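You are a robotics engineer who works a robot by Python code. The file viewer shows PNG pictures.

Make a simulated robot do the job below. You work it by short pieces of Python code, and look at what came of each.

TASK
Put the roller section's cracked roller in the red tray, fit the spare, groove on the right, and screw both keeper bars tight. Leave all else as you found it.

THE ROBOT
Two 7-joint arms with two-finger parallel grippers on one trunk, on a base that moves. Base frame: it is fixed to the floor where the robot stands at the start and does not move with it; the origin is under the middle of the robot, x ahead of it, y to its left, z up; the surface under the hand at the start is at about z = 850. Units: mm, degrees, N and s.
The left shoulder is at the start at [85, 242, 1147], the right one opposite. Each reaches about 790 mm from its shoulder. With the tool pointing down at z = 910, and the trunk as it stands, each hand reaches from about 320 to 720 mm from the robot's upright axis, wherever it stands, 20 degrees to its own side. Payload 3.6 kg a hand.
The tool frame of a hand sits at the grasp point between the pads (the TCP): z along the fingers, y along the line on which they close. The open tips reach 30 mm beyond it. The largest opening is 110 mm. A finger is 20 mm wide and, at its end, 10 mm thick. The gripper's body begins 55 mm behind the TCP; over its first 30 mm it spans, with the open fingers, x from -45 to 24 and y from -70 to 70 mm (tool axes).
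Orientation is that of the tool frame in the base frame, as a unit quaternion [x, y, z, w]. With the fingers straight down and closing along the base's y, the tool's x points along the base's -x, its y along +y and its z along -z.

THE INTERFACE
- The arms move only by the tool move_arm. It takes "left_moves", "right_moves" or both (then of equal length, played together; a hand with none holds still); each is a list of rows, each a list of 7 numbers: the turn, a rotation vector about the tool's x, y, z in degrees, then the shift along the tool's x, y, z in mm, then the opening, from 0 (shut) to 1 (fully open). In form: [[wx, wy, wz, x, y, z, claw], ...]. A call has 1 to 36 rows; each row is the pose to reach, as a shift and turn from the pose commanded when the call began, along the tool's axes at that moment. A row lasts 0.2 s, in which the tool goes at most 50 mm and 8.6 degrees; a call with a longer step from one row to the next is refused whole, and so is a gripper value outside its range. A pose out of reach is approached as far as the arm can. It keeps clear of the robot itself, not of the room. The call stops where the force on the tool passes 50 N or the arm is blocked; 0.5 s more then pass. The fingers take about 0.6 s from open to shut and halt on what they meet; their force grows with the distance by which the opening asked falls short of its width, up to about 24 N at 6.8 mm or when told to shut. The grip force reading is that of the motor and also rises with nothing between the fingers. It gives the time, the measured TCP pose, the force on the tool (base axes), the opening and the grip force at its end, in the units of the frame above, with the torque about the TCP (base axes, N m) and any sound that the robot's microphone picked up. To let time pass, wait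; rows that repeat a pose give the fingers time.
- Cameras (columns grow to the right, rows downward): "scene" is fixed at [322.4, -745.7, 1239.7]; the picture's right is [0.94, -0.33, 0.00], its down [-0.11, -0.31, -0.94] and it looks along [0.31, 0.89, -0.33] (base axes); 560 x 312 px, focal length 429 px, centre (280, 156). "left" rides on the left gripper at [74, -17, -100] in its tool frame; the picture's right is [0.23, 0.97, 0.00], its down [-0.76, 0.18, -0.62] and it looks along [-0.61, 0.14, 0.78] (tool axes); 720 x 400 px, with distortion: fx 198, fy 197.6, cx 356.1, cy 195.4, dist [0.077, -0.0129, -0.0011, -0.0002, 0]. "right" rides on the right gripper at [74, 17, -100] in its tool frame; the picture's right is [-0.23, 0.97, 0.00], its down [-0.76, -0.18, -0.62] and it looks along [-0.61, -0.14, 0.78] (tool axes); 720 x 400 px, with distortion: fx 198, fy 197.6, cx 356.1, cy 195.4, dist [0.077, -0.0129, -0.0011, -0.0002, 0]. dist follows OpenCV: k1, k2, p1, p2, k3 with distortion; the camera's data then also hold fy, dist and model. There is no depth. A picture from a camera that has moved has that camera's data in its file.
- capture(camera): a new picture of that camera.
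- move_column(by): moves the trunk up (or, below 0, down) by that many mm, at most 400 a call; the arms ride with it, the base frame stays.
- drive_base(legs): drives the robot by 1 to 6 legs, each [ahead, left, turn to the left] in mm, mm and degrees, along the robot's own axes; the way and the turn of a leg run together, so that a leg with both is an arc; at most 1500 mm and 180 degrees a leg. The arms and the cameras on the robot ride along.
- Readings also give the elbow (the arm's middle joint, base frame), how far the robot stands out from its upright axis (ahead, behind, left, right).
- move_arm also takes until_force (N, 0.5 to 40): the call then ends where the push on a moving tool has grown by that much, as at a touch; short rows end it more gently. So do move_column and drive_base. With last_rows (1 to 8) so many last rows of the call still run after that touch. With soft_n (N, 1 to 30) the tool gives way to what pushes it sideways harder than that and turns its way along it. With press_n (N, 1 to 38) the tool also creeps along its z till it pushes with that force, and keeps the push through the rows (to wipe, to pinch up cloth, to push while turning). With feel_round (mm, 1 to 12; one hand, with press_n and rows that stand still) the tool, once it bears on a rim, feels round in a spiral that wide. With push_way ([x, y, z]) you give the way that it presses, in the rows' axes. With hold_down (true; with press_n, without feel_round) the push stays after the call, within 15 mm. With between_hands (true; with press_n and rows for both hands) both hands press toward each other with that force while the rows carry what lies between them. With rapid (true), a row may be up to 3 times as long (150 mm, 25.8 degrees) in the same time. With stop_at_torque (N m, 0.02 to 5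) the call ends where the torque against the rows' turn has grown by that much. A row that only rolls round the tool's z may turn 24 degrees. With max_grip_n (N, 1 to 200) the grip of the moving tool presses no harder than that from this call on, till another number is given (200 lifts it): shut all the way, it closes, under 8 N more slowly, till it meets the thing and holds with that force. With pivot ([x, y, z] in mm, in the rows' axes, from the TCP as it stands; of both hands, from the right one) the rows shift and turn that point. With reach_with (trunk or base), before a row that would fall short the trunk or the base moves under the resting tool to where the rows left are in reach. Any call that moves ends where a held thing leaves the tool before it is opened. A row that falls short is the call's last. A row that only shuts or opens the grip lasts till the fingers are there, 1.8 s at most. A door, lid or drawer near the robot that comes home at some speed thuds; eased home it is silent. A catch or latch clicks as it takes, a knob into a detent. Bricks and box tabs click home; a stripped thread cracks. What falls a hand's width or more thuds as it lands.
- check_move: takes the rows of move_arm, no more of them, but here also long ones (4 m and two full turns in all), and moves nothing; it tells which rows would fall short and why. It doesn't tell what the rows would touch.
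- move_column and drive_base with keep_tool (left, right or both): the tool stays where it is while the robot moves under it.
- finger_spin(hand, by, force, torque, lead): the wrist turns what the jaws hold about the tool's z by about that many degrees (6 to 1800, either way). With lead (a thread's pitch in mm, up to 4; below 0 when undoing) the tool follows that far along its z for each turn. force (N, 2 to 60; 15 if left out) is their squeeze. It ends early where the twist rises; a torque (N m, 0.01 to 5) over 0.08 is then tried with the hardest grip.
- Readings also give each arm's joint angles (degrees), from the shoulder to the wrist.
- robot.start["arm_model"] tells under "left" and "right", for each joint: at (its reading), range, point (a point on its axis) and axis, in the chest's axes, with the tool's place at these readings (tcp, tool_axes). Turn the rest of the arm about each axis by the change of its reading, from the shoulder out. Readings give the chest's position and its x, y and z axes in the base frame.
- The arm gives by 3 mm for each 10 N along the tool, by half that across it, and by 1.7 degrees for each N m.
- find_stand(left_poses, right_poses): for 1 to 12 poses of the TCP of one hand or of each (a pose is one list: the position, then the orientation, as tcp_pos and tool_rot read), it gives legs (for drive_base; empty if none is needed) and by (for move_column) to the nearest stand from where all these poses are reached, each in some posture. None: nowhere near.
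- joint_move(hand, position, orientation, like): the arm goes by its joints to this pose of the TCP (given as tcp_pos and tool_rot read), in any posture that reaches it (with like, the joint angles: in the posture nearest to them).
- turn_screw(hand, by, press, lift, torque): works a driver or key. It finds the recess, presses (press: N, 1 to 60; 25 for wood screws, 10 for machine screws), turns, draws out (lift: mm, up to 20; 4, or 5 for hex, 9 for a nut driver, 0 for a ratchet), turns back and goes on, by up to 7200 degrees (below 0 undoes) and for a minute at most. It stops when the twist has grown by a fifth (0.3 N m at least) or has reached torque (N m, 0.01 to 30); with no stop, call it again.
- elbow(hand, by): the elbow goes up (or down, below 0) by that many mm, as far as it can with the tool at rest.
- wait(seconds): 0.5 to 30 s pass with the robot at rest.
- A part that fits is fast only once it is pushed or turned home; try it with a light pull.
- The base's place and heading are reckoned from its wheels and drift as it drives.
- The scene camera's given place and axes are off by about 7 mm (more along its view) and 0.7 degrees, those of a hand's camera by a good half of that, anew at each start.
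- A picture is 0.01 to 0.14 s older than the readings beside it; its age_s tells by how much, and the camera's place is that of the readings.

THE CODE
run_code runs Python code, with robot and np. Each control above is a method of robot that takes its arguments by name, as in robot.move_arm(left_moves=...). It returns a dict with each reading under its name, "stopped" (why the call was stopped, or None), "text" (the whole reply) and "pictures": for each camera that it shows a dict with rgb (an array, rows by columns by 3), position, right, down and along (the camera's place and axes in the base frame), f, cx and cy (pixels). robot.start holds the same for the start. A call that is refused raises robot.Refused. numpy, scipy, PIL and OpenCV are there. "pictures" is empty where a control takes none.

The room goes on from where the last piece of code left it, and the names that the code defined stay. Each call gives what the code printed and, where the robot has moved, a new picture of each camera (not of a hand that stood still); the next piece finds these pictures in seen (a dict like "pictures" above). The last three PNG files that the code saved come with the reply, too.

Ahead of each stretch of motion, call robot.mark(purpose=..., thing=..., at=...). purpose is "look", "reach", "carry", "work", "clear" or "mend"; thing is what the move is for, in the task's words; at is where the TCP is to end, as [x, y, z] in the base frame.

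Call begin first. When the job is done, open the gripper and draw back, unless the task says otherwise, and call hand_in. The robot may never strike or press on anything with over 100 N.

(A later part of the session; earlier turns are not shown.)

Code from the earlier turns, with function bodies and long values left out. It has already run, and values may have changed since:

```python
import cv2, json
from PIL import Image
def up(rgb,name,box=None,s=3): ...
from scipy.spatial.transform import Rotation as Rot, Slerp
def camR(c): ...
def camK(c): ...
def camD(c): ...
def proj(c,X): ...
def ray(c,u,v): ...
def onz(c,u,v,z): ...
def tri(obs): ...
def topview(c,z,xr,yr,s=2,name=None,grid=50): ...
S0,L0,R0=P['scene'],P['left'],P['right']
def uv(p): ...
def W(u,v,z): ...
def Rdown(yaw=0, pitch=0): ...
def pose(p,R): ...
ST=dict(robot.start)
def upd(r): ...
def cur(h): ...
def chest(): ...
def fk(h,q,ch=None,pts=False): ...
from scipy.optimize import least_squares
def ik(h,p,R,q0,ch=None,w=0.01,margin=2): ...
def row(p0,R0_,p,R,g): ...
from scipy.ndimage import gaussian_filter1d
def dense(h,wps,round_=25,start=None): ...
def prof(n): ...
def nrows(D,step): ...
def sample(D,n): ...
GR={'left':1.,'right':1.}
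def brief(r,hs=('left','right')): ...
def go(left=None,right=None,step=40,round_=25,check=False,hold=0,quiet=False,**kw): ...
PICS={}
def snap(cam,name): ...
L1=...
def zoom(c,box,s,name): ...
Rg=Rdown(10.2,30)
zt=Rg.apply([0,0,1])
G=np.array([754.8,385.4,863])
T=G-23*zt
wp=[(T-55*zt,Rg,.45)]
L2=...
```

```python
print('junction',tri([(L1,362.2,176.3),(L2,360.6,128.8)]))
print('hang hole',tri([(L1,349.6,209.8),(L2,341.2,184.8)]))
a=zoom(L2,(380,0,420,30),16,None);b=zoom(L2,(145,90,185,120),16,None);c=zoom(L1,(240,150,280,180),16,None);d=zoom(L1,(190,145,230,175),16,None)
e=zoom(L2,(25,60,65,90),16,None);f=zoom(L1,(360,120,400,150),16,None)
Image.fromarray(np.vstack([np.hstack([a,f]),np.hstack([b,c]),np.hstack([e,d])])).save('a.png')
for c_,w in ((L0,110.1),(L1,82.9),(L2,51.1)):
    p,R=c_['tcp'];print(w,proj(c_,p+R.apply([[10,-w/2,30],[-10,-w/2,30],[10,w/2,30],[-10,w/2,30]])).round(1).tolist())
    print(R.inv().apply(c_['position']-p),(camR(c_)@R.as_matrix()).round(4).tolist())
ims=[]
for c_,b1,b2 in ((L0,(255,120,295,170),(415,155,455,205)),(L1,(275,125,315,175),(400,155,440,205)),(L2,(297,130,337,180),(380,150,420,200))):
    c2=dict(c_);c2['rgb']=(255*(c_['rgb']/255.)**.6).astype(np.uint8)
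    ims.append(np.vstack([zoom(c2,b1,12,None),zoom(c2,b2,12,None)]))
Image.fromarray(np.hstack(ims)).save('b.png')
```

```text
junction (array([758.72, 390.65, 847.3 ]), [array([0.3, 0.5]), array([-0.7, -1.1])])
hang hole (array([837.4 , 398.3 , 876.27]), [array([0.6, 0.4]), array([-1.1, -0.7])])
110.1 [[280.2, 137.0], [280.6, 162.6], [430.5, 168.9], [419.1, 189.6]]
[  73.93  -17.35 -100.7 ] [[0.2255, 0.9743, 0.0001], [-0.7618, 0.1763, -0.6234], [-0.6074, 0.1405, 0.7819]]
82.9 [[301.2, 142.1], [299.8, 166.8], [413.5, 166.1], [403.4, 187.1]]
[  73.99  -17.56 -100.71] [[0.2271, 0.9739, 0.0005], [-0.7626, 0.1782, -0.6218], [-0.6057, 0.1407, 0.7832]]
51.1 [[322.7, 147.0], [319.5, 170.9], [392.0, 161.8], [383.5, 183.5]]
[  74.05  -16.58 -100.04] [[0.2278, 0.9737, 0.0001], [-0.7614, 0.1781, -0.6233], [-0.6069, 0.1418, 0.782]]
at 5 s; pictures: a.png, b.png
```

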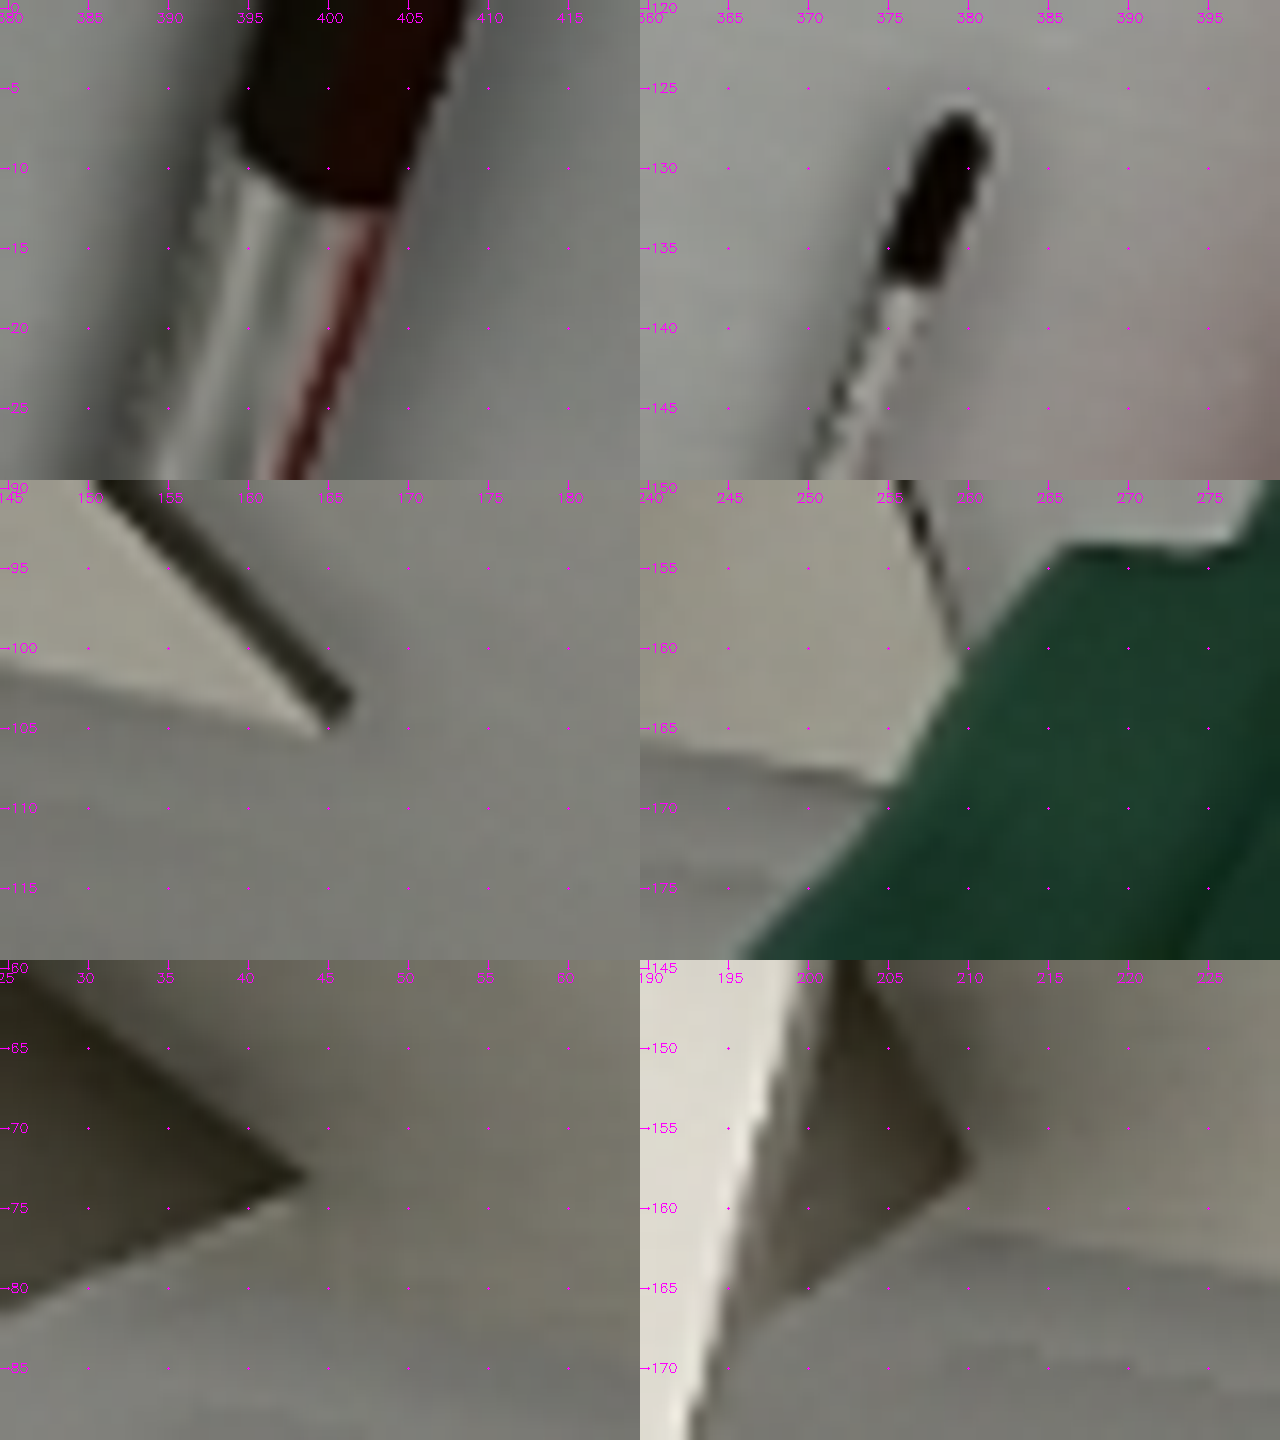

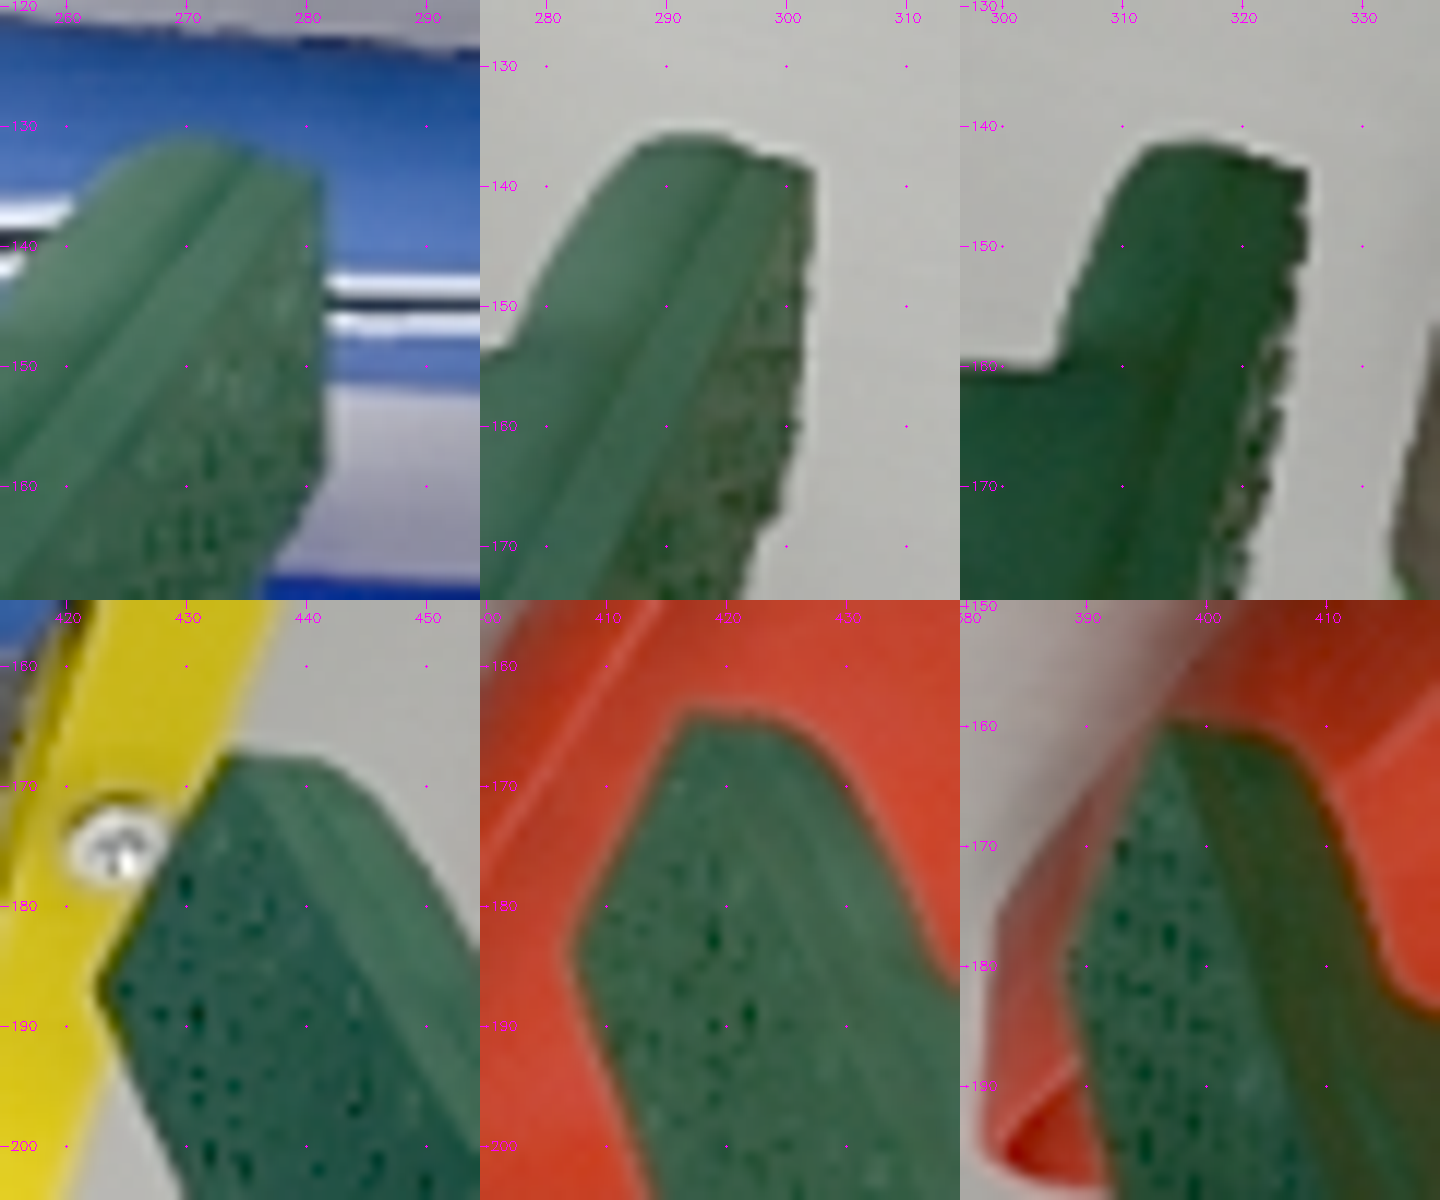

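```python
COR={'left':np.zeros(6),'right':np.zeros(6),'scene':np.zeros(6)}
S0['cam']='scene'
def cal(c,x=None):
    x=COR[c['cam']] if x is None else x
    R=camR(c);d=dict(c);d['position']=c['position']+R.T@x[:3]
    R2=Rot.from_rotvec(x[3:6],degrees=True).as_matrix().T@R
    d['right'],d['down'],d['along']=R2;return d
def corners(w): return np.array([[10,-w/2,30],[-10,-w/2,30],[10,w/2,30],[-10,w/2,30]])
FING={'left':[(L0,110.1,[(281.3,133.8),(281.8,159.3),(432.9,166.9),(422.2,186.8)]),(L1,82.9,[(302.4,138.7),(301,163),(416.4,163.5),(406.7,183.7)]),(L2,51.1,[(325.5,143.8),(322.3,168),(395.9,159.4),(388,180.5)])]}
FEAT=[[(L1,362.2,176.3),(L2,360.6,128.8)],[(L1,349.6,209.8),(L2,341.2,184.8)],[(L1,376.2,137.3),(L2,398.8,12.1)],[(L1,210.3,157),(L2,44.3,73.1)],[(L1,379.6,126.4),(L0,1069/2.5-.3,583/2.5-.3)]]
def res(x):
    r=list(x[:3]/2.5)+list(x[3:]/.3)
    for c,w,o in FING['left']:
        p,R=c['tcp'];r+=list(((proj(cal(c,x),p+R.apply(corners(w)))-o)/.8).ravel())
    for f in FEAT:
        ob=[(cal(c,x),a,b) for c,a,b in f];X,_=tri(ob)
        for c,a,b in ob: r+=list((proj(c,X)[0]-[a,b])/.6)
    return np.array(r)
s=least_squares(res,np.zeros(6));print(s.x,s.fun);COR['left']=s.x
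for f in FEAT: print(tri([(cal(c),a,b) for c,a,b in f]))
for z in (860,863,866):
    print(z,[onz(cal(c),a,b,z) for c,a,b in FEAT[0]],[onz(cal(c),a,b,z+2) for c,a,b in FEAT[2]],[onz(cal(c),a,b,z+12) for c,a,b in FEAT[1]])
topview(cal(L2),864,(640,880),(320,470),5,'b.png',grid=10);
```

```text
[-3.39  0.18  1.73 -0.64  0.56 -0.08] [-1.36  0.07  0.69 -2.14  1.86 -0.25  0.74 -0.85  0.33  0.18  1.21 -0.83
 -0.34  0.41  1.16 -0.29  0.71  1.01  0.58 -0.18 -0.65  1.21 -0.39 -0.29
 -0.92  0.07 -0.85 -0.59 -2.37  0.53  0.    0.04 -0.1  -0.14  0.34  0.19
 -0.63 -0.39  0.36 -0.   -1.19 -0.01  0.02  0.49 -0.53 -1.17 -0.55  0.25
  0.3  -0.19]
(array([755.69, 389.13, 855.32]), [array([0., 0.]), array([-0.1, -0.1])])
(array([842.32, 400.31, 878.  ]), [array([0.2, 0.1]), array([-0.4, -0.2])])
(array([666.56, 371.81, 856.03]), [array([ 0.2, -0. ]), array([-0.7, -0. ])])
(array([841.27, 129.99, 847.88]), [array([0. , 0.3]), array([-0.3, -0.7])])
(array([644.71, 364.59, 862.88]), [array([-0.3,  0.2]), array([ 0.2, -0.1])])
860 [array([750.84, 387.07, 860.  ]), array([750.38, 387.41, 860.  ])] [array([662.71, 369.36, 862.  ]), array([663.71, 370.62, 862.  ])] [array([851.12, 402.8 , 872.  ]), array([856.04, 404.39, 872.  ])]
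863 [array([747.76, 385.79, 863.  ]), array([746.93, 386.26, 863.  ])] [array([660.69, 368.29, 865.  ]), array([662.35, 369.87, 865.  ])] [array([846.6 , 401.25, 875.  ]), array([849.38, 402.66, 875.  ])]
866 [array([744.69, 384.52, 866.  ]), array([743.49, 385.11, 866.  ])] [array([658.68, 367.22, 868.  ]), array([660.99, 369.11, 868.  ])] [array([842.07, 399.7 , 878.  ]), array([842.71, 400.93, 878.  ])]
at 5 s; pictures: b.png
```

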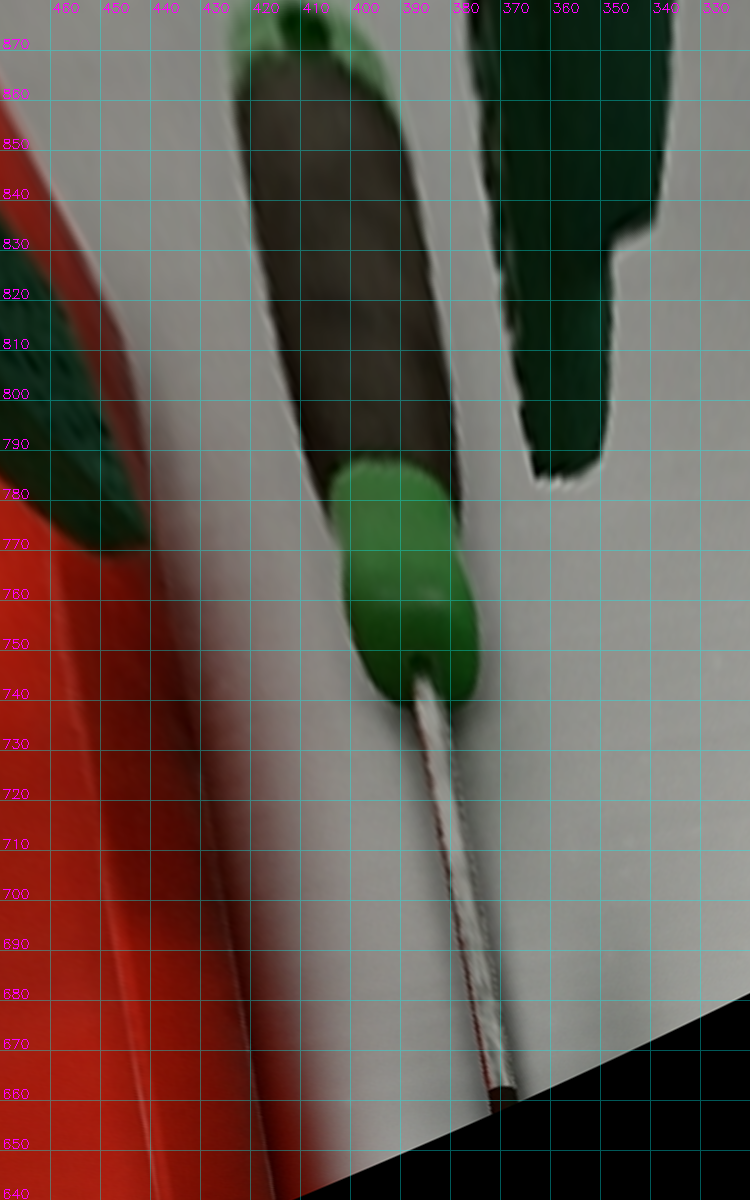

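```python
def grip(h,g,n=1,**kw):
    r=upd(robot.move_arm(**{h+'_moves':[[0,0,0,0,0,0,g]]*n},**kw));GR[h]=g;brief(r,(h,));return r
T=np.array([749.3,386.6,882.5]);Rg=Rdown(10.3,30)
robot.mark(purpose='reach',thing='screwdriver',at=list(T))
r=go(left=[(T,Rg,.45)],step=20,until_force=5)
L3=snap('left','L3');zoom(L3,(290,60,450,240),6,'a.png')
print(cur('left')[0]-T,(cur('left')[1]*Rg.inv()).as_rotvec(degrees=True))
```

```text
t 7.7 stopped: None
  left p [750.  386.  880.9] uv [807.78 242.86 880.9 ] F [0.5, -0.4, 0.7] T [-0.01, 0.0, 0.0] w 51.1 gf 0.0 
    q [87.0, 26.8, -76.8, 30.7, 86.9, -63.5, 33.8] el [371.1, 357.2, 1085.9]
  * left joints allow a turn about the tool's z of [200.0, -140.0]
[ 0.7 -0.6 -1.6] [-0.07  0.08  0.14]
at 8 s; pictures: scene, left, a.png
```

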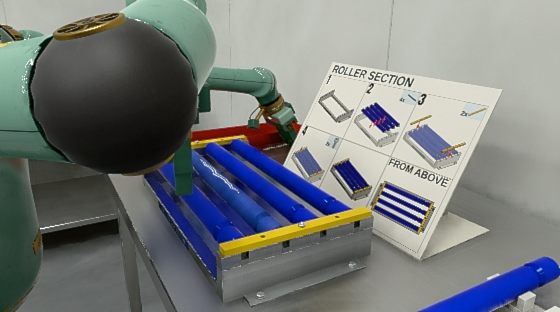

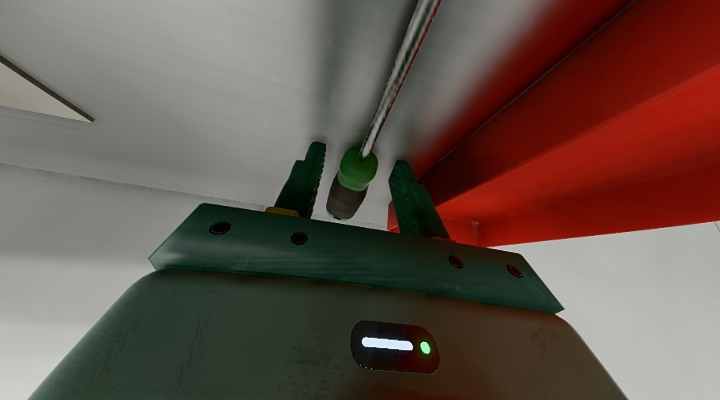

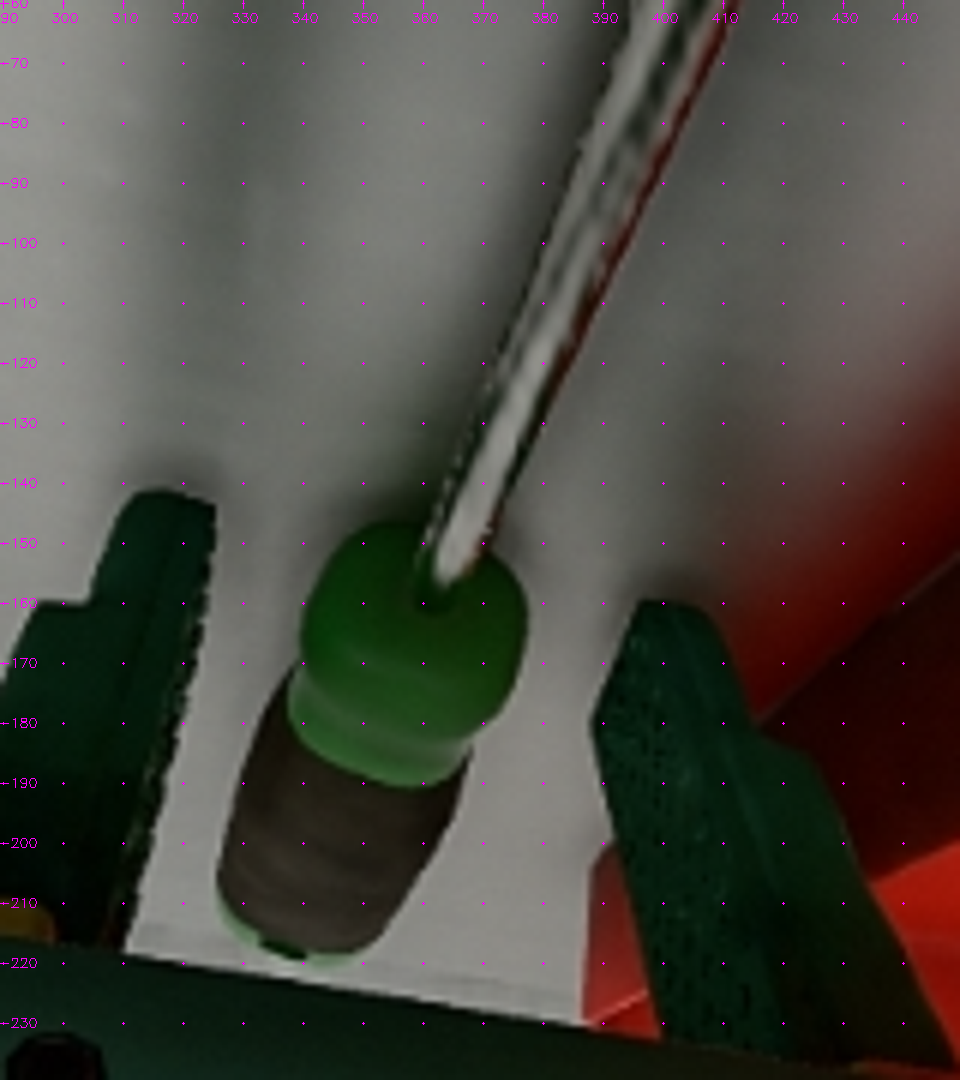

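```python
r=grip('left',0.0)
DRV_HOME=cur('left')
L4=snap('left','L4');zoom(L4,(290,60,450,240),6,'a.png')
def track(h,wps,q0=None,n=12,ch=None,start=None):
    D=dense(h,wps,start=start);q=np.array(q0 if q0 is not None else ST[h+'_joint angles'],float);worst=0
    for p,R,g in sample(D,n):
        q,e=ik(h,p,R,q,ch=ch,w=0.03);worst=max(worst,e)
    return q,worst
dL=np.array([np.cos(np.radians(30)),0,-np.sin(np.radians(30))])
gL=np.array([0,0,19.5])
for yaw in (-60,-75,-90):
  for tilt in (15,30,45):
    RL=Rdown(yaw,30+tilt);pL=np.array([470,40,1100.])
    q,e=track('left',[(cur('left')[0]+[-40,-10,130],None),(pL,RL)],n=8)
    d=RL.apply(dL);pR=pL+RL.apply(gL)-d*58
    out=[]
    for sg in (1,-1):
        y=sg*RL.apply([0,1,0]);RR=Rot.from_matrix(np.array([np.cross(y,d),y,d]).T)
        q2,e2=track('right',[(pR-60*d,RR),(pR,RR)],n=8);out.append((sg,q2.round(0).tolist(),round(e2,1),RR.apply([1,0,0])[2].round(1)))
    print(yaw,tilt,q.round(0),round(e,1),out)
```

```text
t 8.2 stopped: None
  left p [750.  386.  881.3] uv [807.78 242.86 881.3 ] F [-0.6, 1.1, 1.7] T [0.0, -0.01, 0.02] w 26.6 gf 24.1 
    q [87.1, 26.6, -76.7, 30.2, 87.0, -63.5, 33.5] el [371.1, 355.0, 1085.6]
  * left_mean force [-0.2, 0.09, 0.3]
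  * right_mean force [0.43, -0.15, 0.44]
  * left joints allow a turn about the tool's z of [200.0, -140.0]
-60 15 [ 98.  41. -70. 123. 103. -77.  46.] 0.0 [(1, [80.0, 22.0, -52.0, 74.0, -79.0, 104.0, -100.0], np.float64(0.0), np.float64(1.0)), (-1, [127.0, 17.0, -139.0, 74.0, -124.0, -94.0, -86.0], np.float64(105.9), np.float64(-1.0))]
-60 30 [ 90.  47. -68. 129.  85. -58.  42.] 0.0 [(1, [88.0, 21.0, -54.0, 75.0, -91.0, 110.0, -96.0], np.float64(0.0), np.float64(0.9)), (-1, [136.0, 14.0, -141.0, 75.0, -132.0, -89.0, -82.0], np.float64(110.2), np.float64(-0.9))]
-60 45 [ 80.  51. -67. 132.  63. -40.  43.] 0.0 [(1, [96.0, 18.0, -58.0, 76.0, -102.0, 117.0, -94.0], np.float64(0.0), np.float64(0.7)), (-1, [143.0, 10.0, -142.0, 76.0, -142.0, -87.0, -75.0], np.float64(115.1), np.float64(-0.7))]
-75 15 [ 95.  40. -66. 116. 116. -77.  22.] 0.0 [(1, [71.0, 30.0, -46.0, 94.0, -80.0, 83.0, -76.0], np.float64(0.0), np.float64(1.0)), (-1, [133.0, 28.0, -139.0, 94.0, -130.0, -66.0, -98.0], np.float64(71.7), np.float64(-1.0))]
-75 30 [ 86.  46. -63. 121. 108. -58.  12.] 0.0 [(1, [80.0, 28.0, -47.0, 94.0, -94.0, 95.0, -71.0], np.float64(0.0), np.float64(0.9)), (-1, [142.0, 24.0, -140.0, 94.0, -142.0, -63.0, -85.0], np.float64(78.3), np.float64(-0.9))]
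-75 45 [ 76.  50. -60. 123. 104. -38.  -2.] 0.0 [(1, [90.0, 23.0, -51.0, 91.0, -106.0, 108.0, -69.0], np.float64(0.0), np.float64(0.7)), (-1, [151.0, 15.0, -144.0, 91.0, -147.0, -66.0, -74.0], np.float64(114.4), np.float64(-0.7))]
-90 15 [ 92.  38. -63. 108. 130. -84.   3.] 0.0 [(1, [65.0, 37.0, -43.0, 112.0, -89.0, 65.0, -52.0], np.float64(0.0), np.float64(1.0)), (-1, [135.0, 38.0, -135.0, 112.0, -134.0, -38.0, -109.0], np.float64(35.7), np.float64(-1.0))]
-90 30 [ 82.  42. -57. 111. 129. -69.  -9.] 0.0 [(1, [75.0, 32.0, -43.0, 110.0, -103.0, 84.0, -46.0], np.float64(0.0), np.float64(0.9)), (-1, [139.0, 41.0, -126.0, 126.0, -90.0, 4.0, -170.0], np.float64(67.3), np.float64(-0.9))]
-90 45 [ 70.  42. -50. 112. 132. -58. -23.] 0.0 [(1, [86.0, 26.0, -47.0, 105.0, -114.0, 102.0, -46.0], np.float64(0.0), np.float64(0.7)), (-1, [145.0, 35.0, -122.0, 125.0, -90.0, 21.0, -170.0], np.float64(78.6), np.float64(-0.7))]
at 8 s; pictures: scene, left, a.png
```

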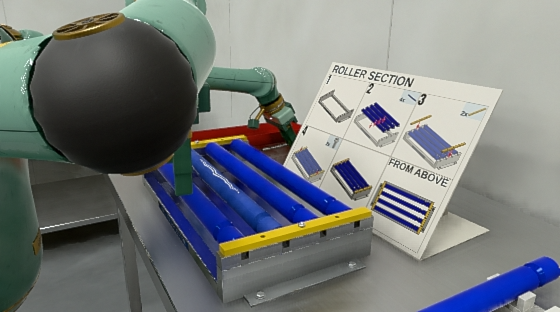

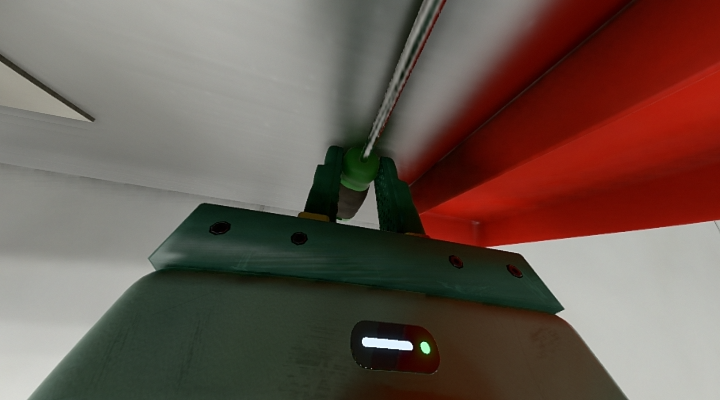

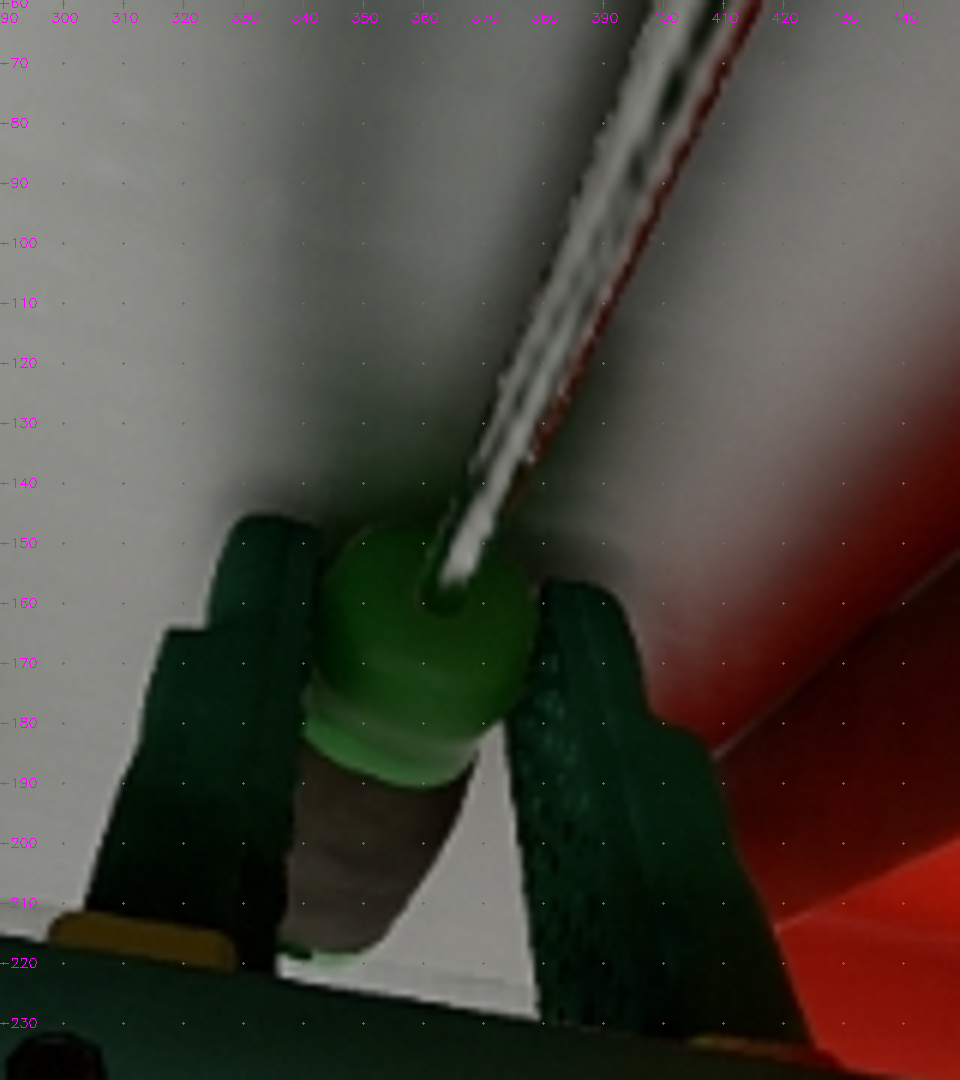

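```python
print(uv(onz(cal(L1),221,47,850)))
HO_RL=Rdown(-75,55);HO_pL=np.array([470,50,1090.])
d=HO_RL.apply(dL);y=HO_RL.apply([0,1,0]);HO_RR=Rot.from_matrix(np.array([np.cross(y,d),y,d]).T)
pR=HO_pL+HO_RL.apply(gL)-d*58
p=cur('left')[0]
wl=[(p+[-12,-3,60],None),(p+[-60,-20,140],None),(HO_pL,HO_RL)]
wr=[(pR-85*d,HO_RR,0.55)]
t=go(left=wl,right=wr,check=True,round_=20)
if 'every row' in t:
    robot.mark(purpose='carry',thing='screwdriver',at=list(HO_pL))
    r=go(left=wl,right=wr,round_=20)
    L5=snap('left','L5');R5=snap('right','R5');S5=snap('scene','S5')
    zoom(R5,(260,90,460,260),6,'a.png');zoom(L5,(260,60,460,240),6,'b.png')
```

```text
[662.88  49.43 850.  ]
19 rows: every row is in reach
t 13.1 stopped: None
  left p [ 470.6   48.5 1091.1] uv [ 471.56  -38.07 1091.1 ] F [0.5, -0.2, -1.0] T [0.0, -0.04, 0.0] w 26.6 gf 24.1 
    q [88.0, 46.2, -64.1, 119.8, 111.3, -63.3, 13.4] el [320.4, 450.3, 1109.2]
  right p [ 506.7  -91.  1138.6] uv [ 481.63 -181.81 1138.6 ] F [1.1, -0.9, 0.5] T [-0.01, 0.01, -0.01] w 61.1 gf 0.0 
    q [81.8, 35.1, -46.1, 88.2, -84.8, 99.3, -81.1] el [344.6, -402.3, 1081.3]
  * left joints allow a turn about the tool's z of [190.0, -220.0]
  * right joints allow a turn about the tool's z of [250.0, -90.0]
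at 13 s; pictures: scene, right, left, a.png, b.png
```

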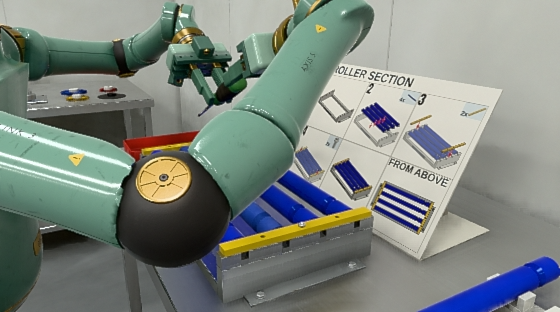

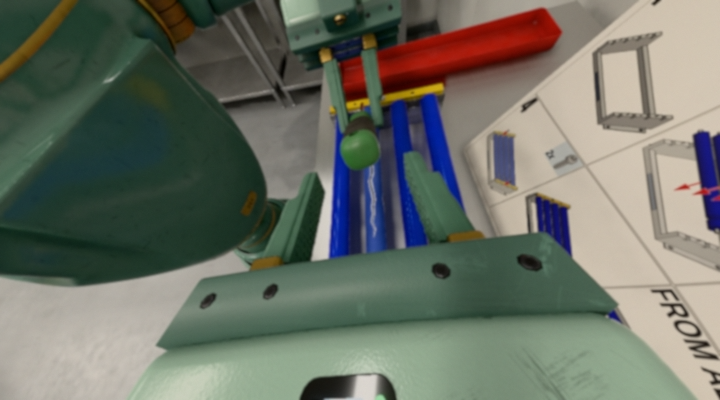

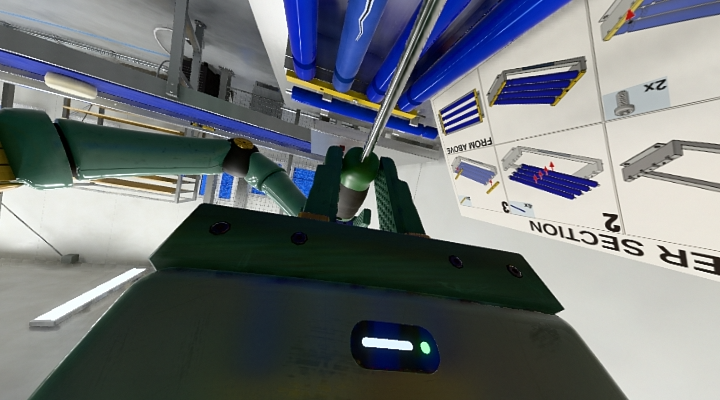

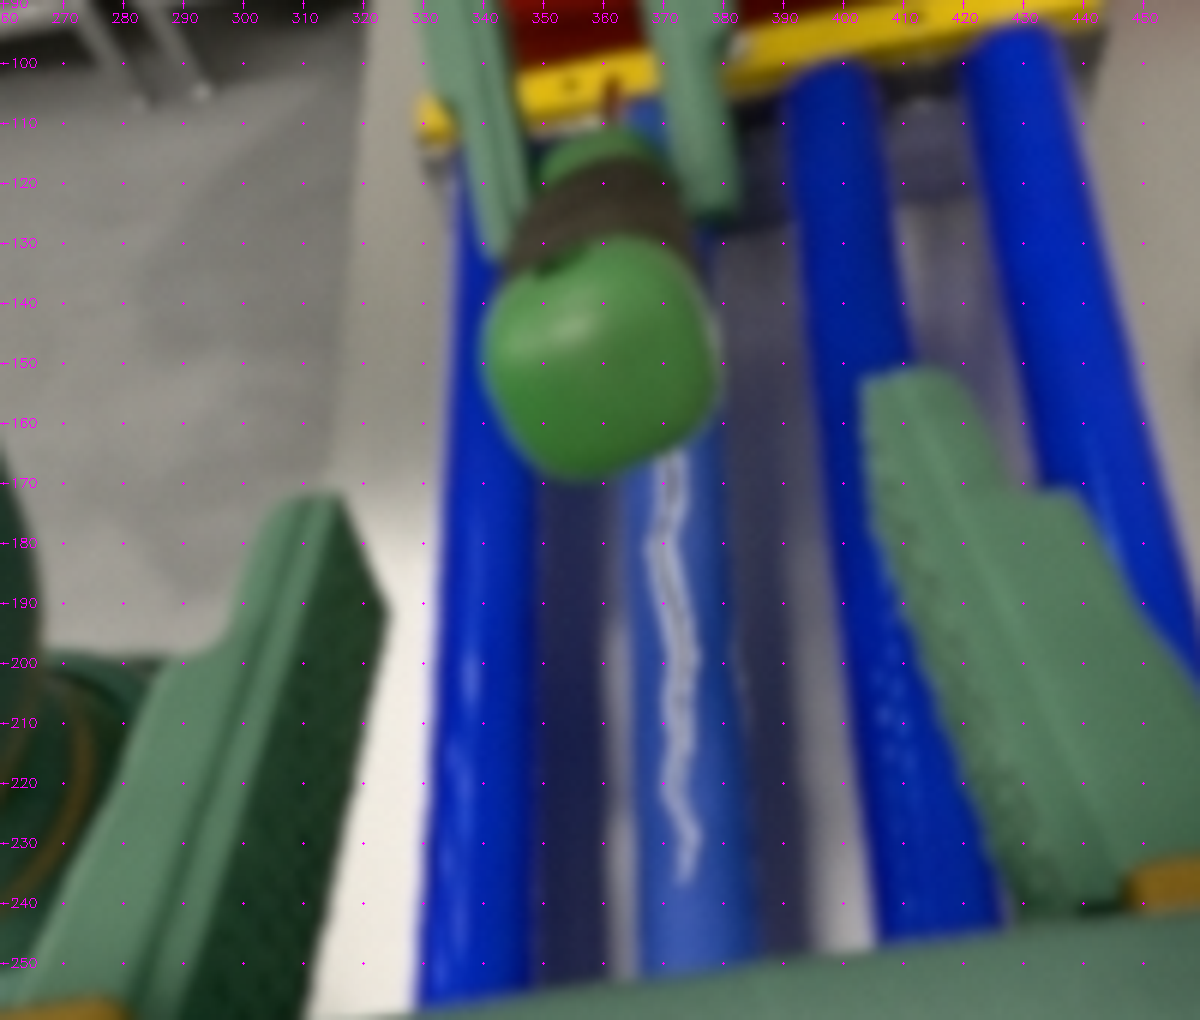

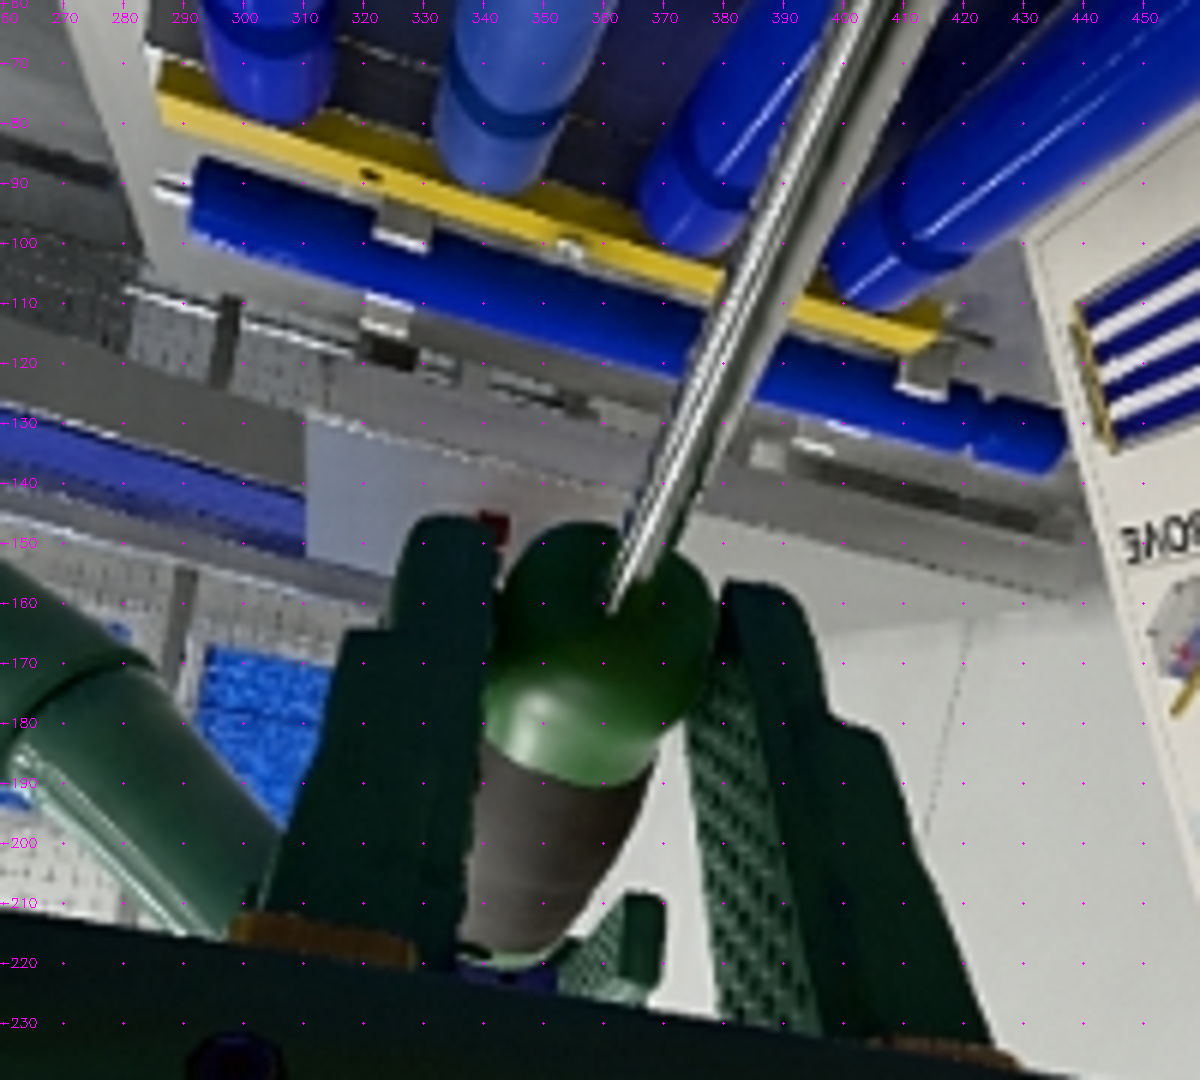

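```python
PTS={'rs':W(497,-305,934),'rh1':W(435,-305,930),'rh2':W(559,-305,930),'ls':W(495,159,934),'lh1':W(433,159,930),'lh2':W(557,159,930),
     'rn':W(372,-305,930),'rf':W(622,-305,930),'ln':W(370,159,930),'lf':W(620,159,930)}
def montage(items,name,half=14,s=12,cols=5,gamma=1):
    ims=[]
    for lab,c,(a,b) in items:
        a=int(round(a));b=int(round(b));box=(a-half,b-half,a+half,b+half)
        rgb=c['rgb'] if gamma==1 else (255*(c['rgb']/255.)**gamma).astype(np.uint8)
        im=np.array(Image.fromarray(rgb).crop(box).resize((2*half*s,)*2,Image.BICUBIC))
        st=5 if s>=9 else 10
        for u_ in range(int(np.ceil(box[0]/st))*st,box[2],st):
            x=int((u_-box[0]+.5)*s);cv2.putText(im,str(u_),(x-12,12),0,.4,(255,0,255),1)
            for v_ in range(int(np.ceil(box[1]/st))*st,box[3],st): cv2.circle(im,(x,int((v_-box[1]+.5)*s)),1,(255,0,255),-1)
        for v_ in range(int(np.ceil(box[1]/st))*st,box[3],st): cv2.putText(im,str(v_),(1,int((v_-box[1]+.5)*s)+4),0,.4,(255,0,255),1)
        cv2.putText(im,lab,(40,2*half*s-6),0,.55,(0,255,0),2);im[:,-2:]=255;im[-2:]=255;ims.append(im)
    cols=min(cols,len(ims))
    while len(ims)%cols: ims.append(ims[0]*0)
    Image.fromarray(np.vstack([np.hstack(ims[i:i+cols]) for i in range(0,len(ims),cols)])).save(name)
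PICS['S0']=S0
it=[]
for n,ks in (('S0','rs rh1 rh2 rn rf ls lh2 lf'),('L0','rs rh2 rf ls lh1 lh2 ln'),('R0','rs rh1 rn'),('L1','lf'),('L5','rs rh1 rn rf'),('R5','ls lh1 lh2 ln lf')):
    for k in ks.split(): it.append((n+' '+k,PICS[n],proj(cal(PICS[n]),PTS[k])[0]))
montage(it[:15],'a.png');montage(it[15:]+[('R0 f',R0,(290,188)),('R0 f',R0,(442,157))],'b.png')
zoom(S5,(160,30,280,130),10,'c.png');
```

```text
at 13 s; pictures: a.png, b.png, c.png
```

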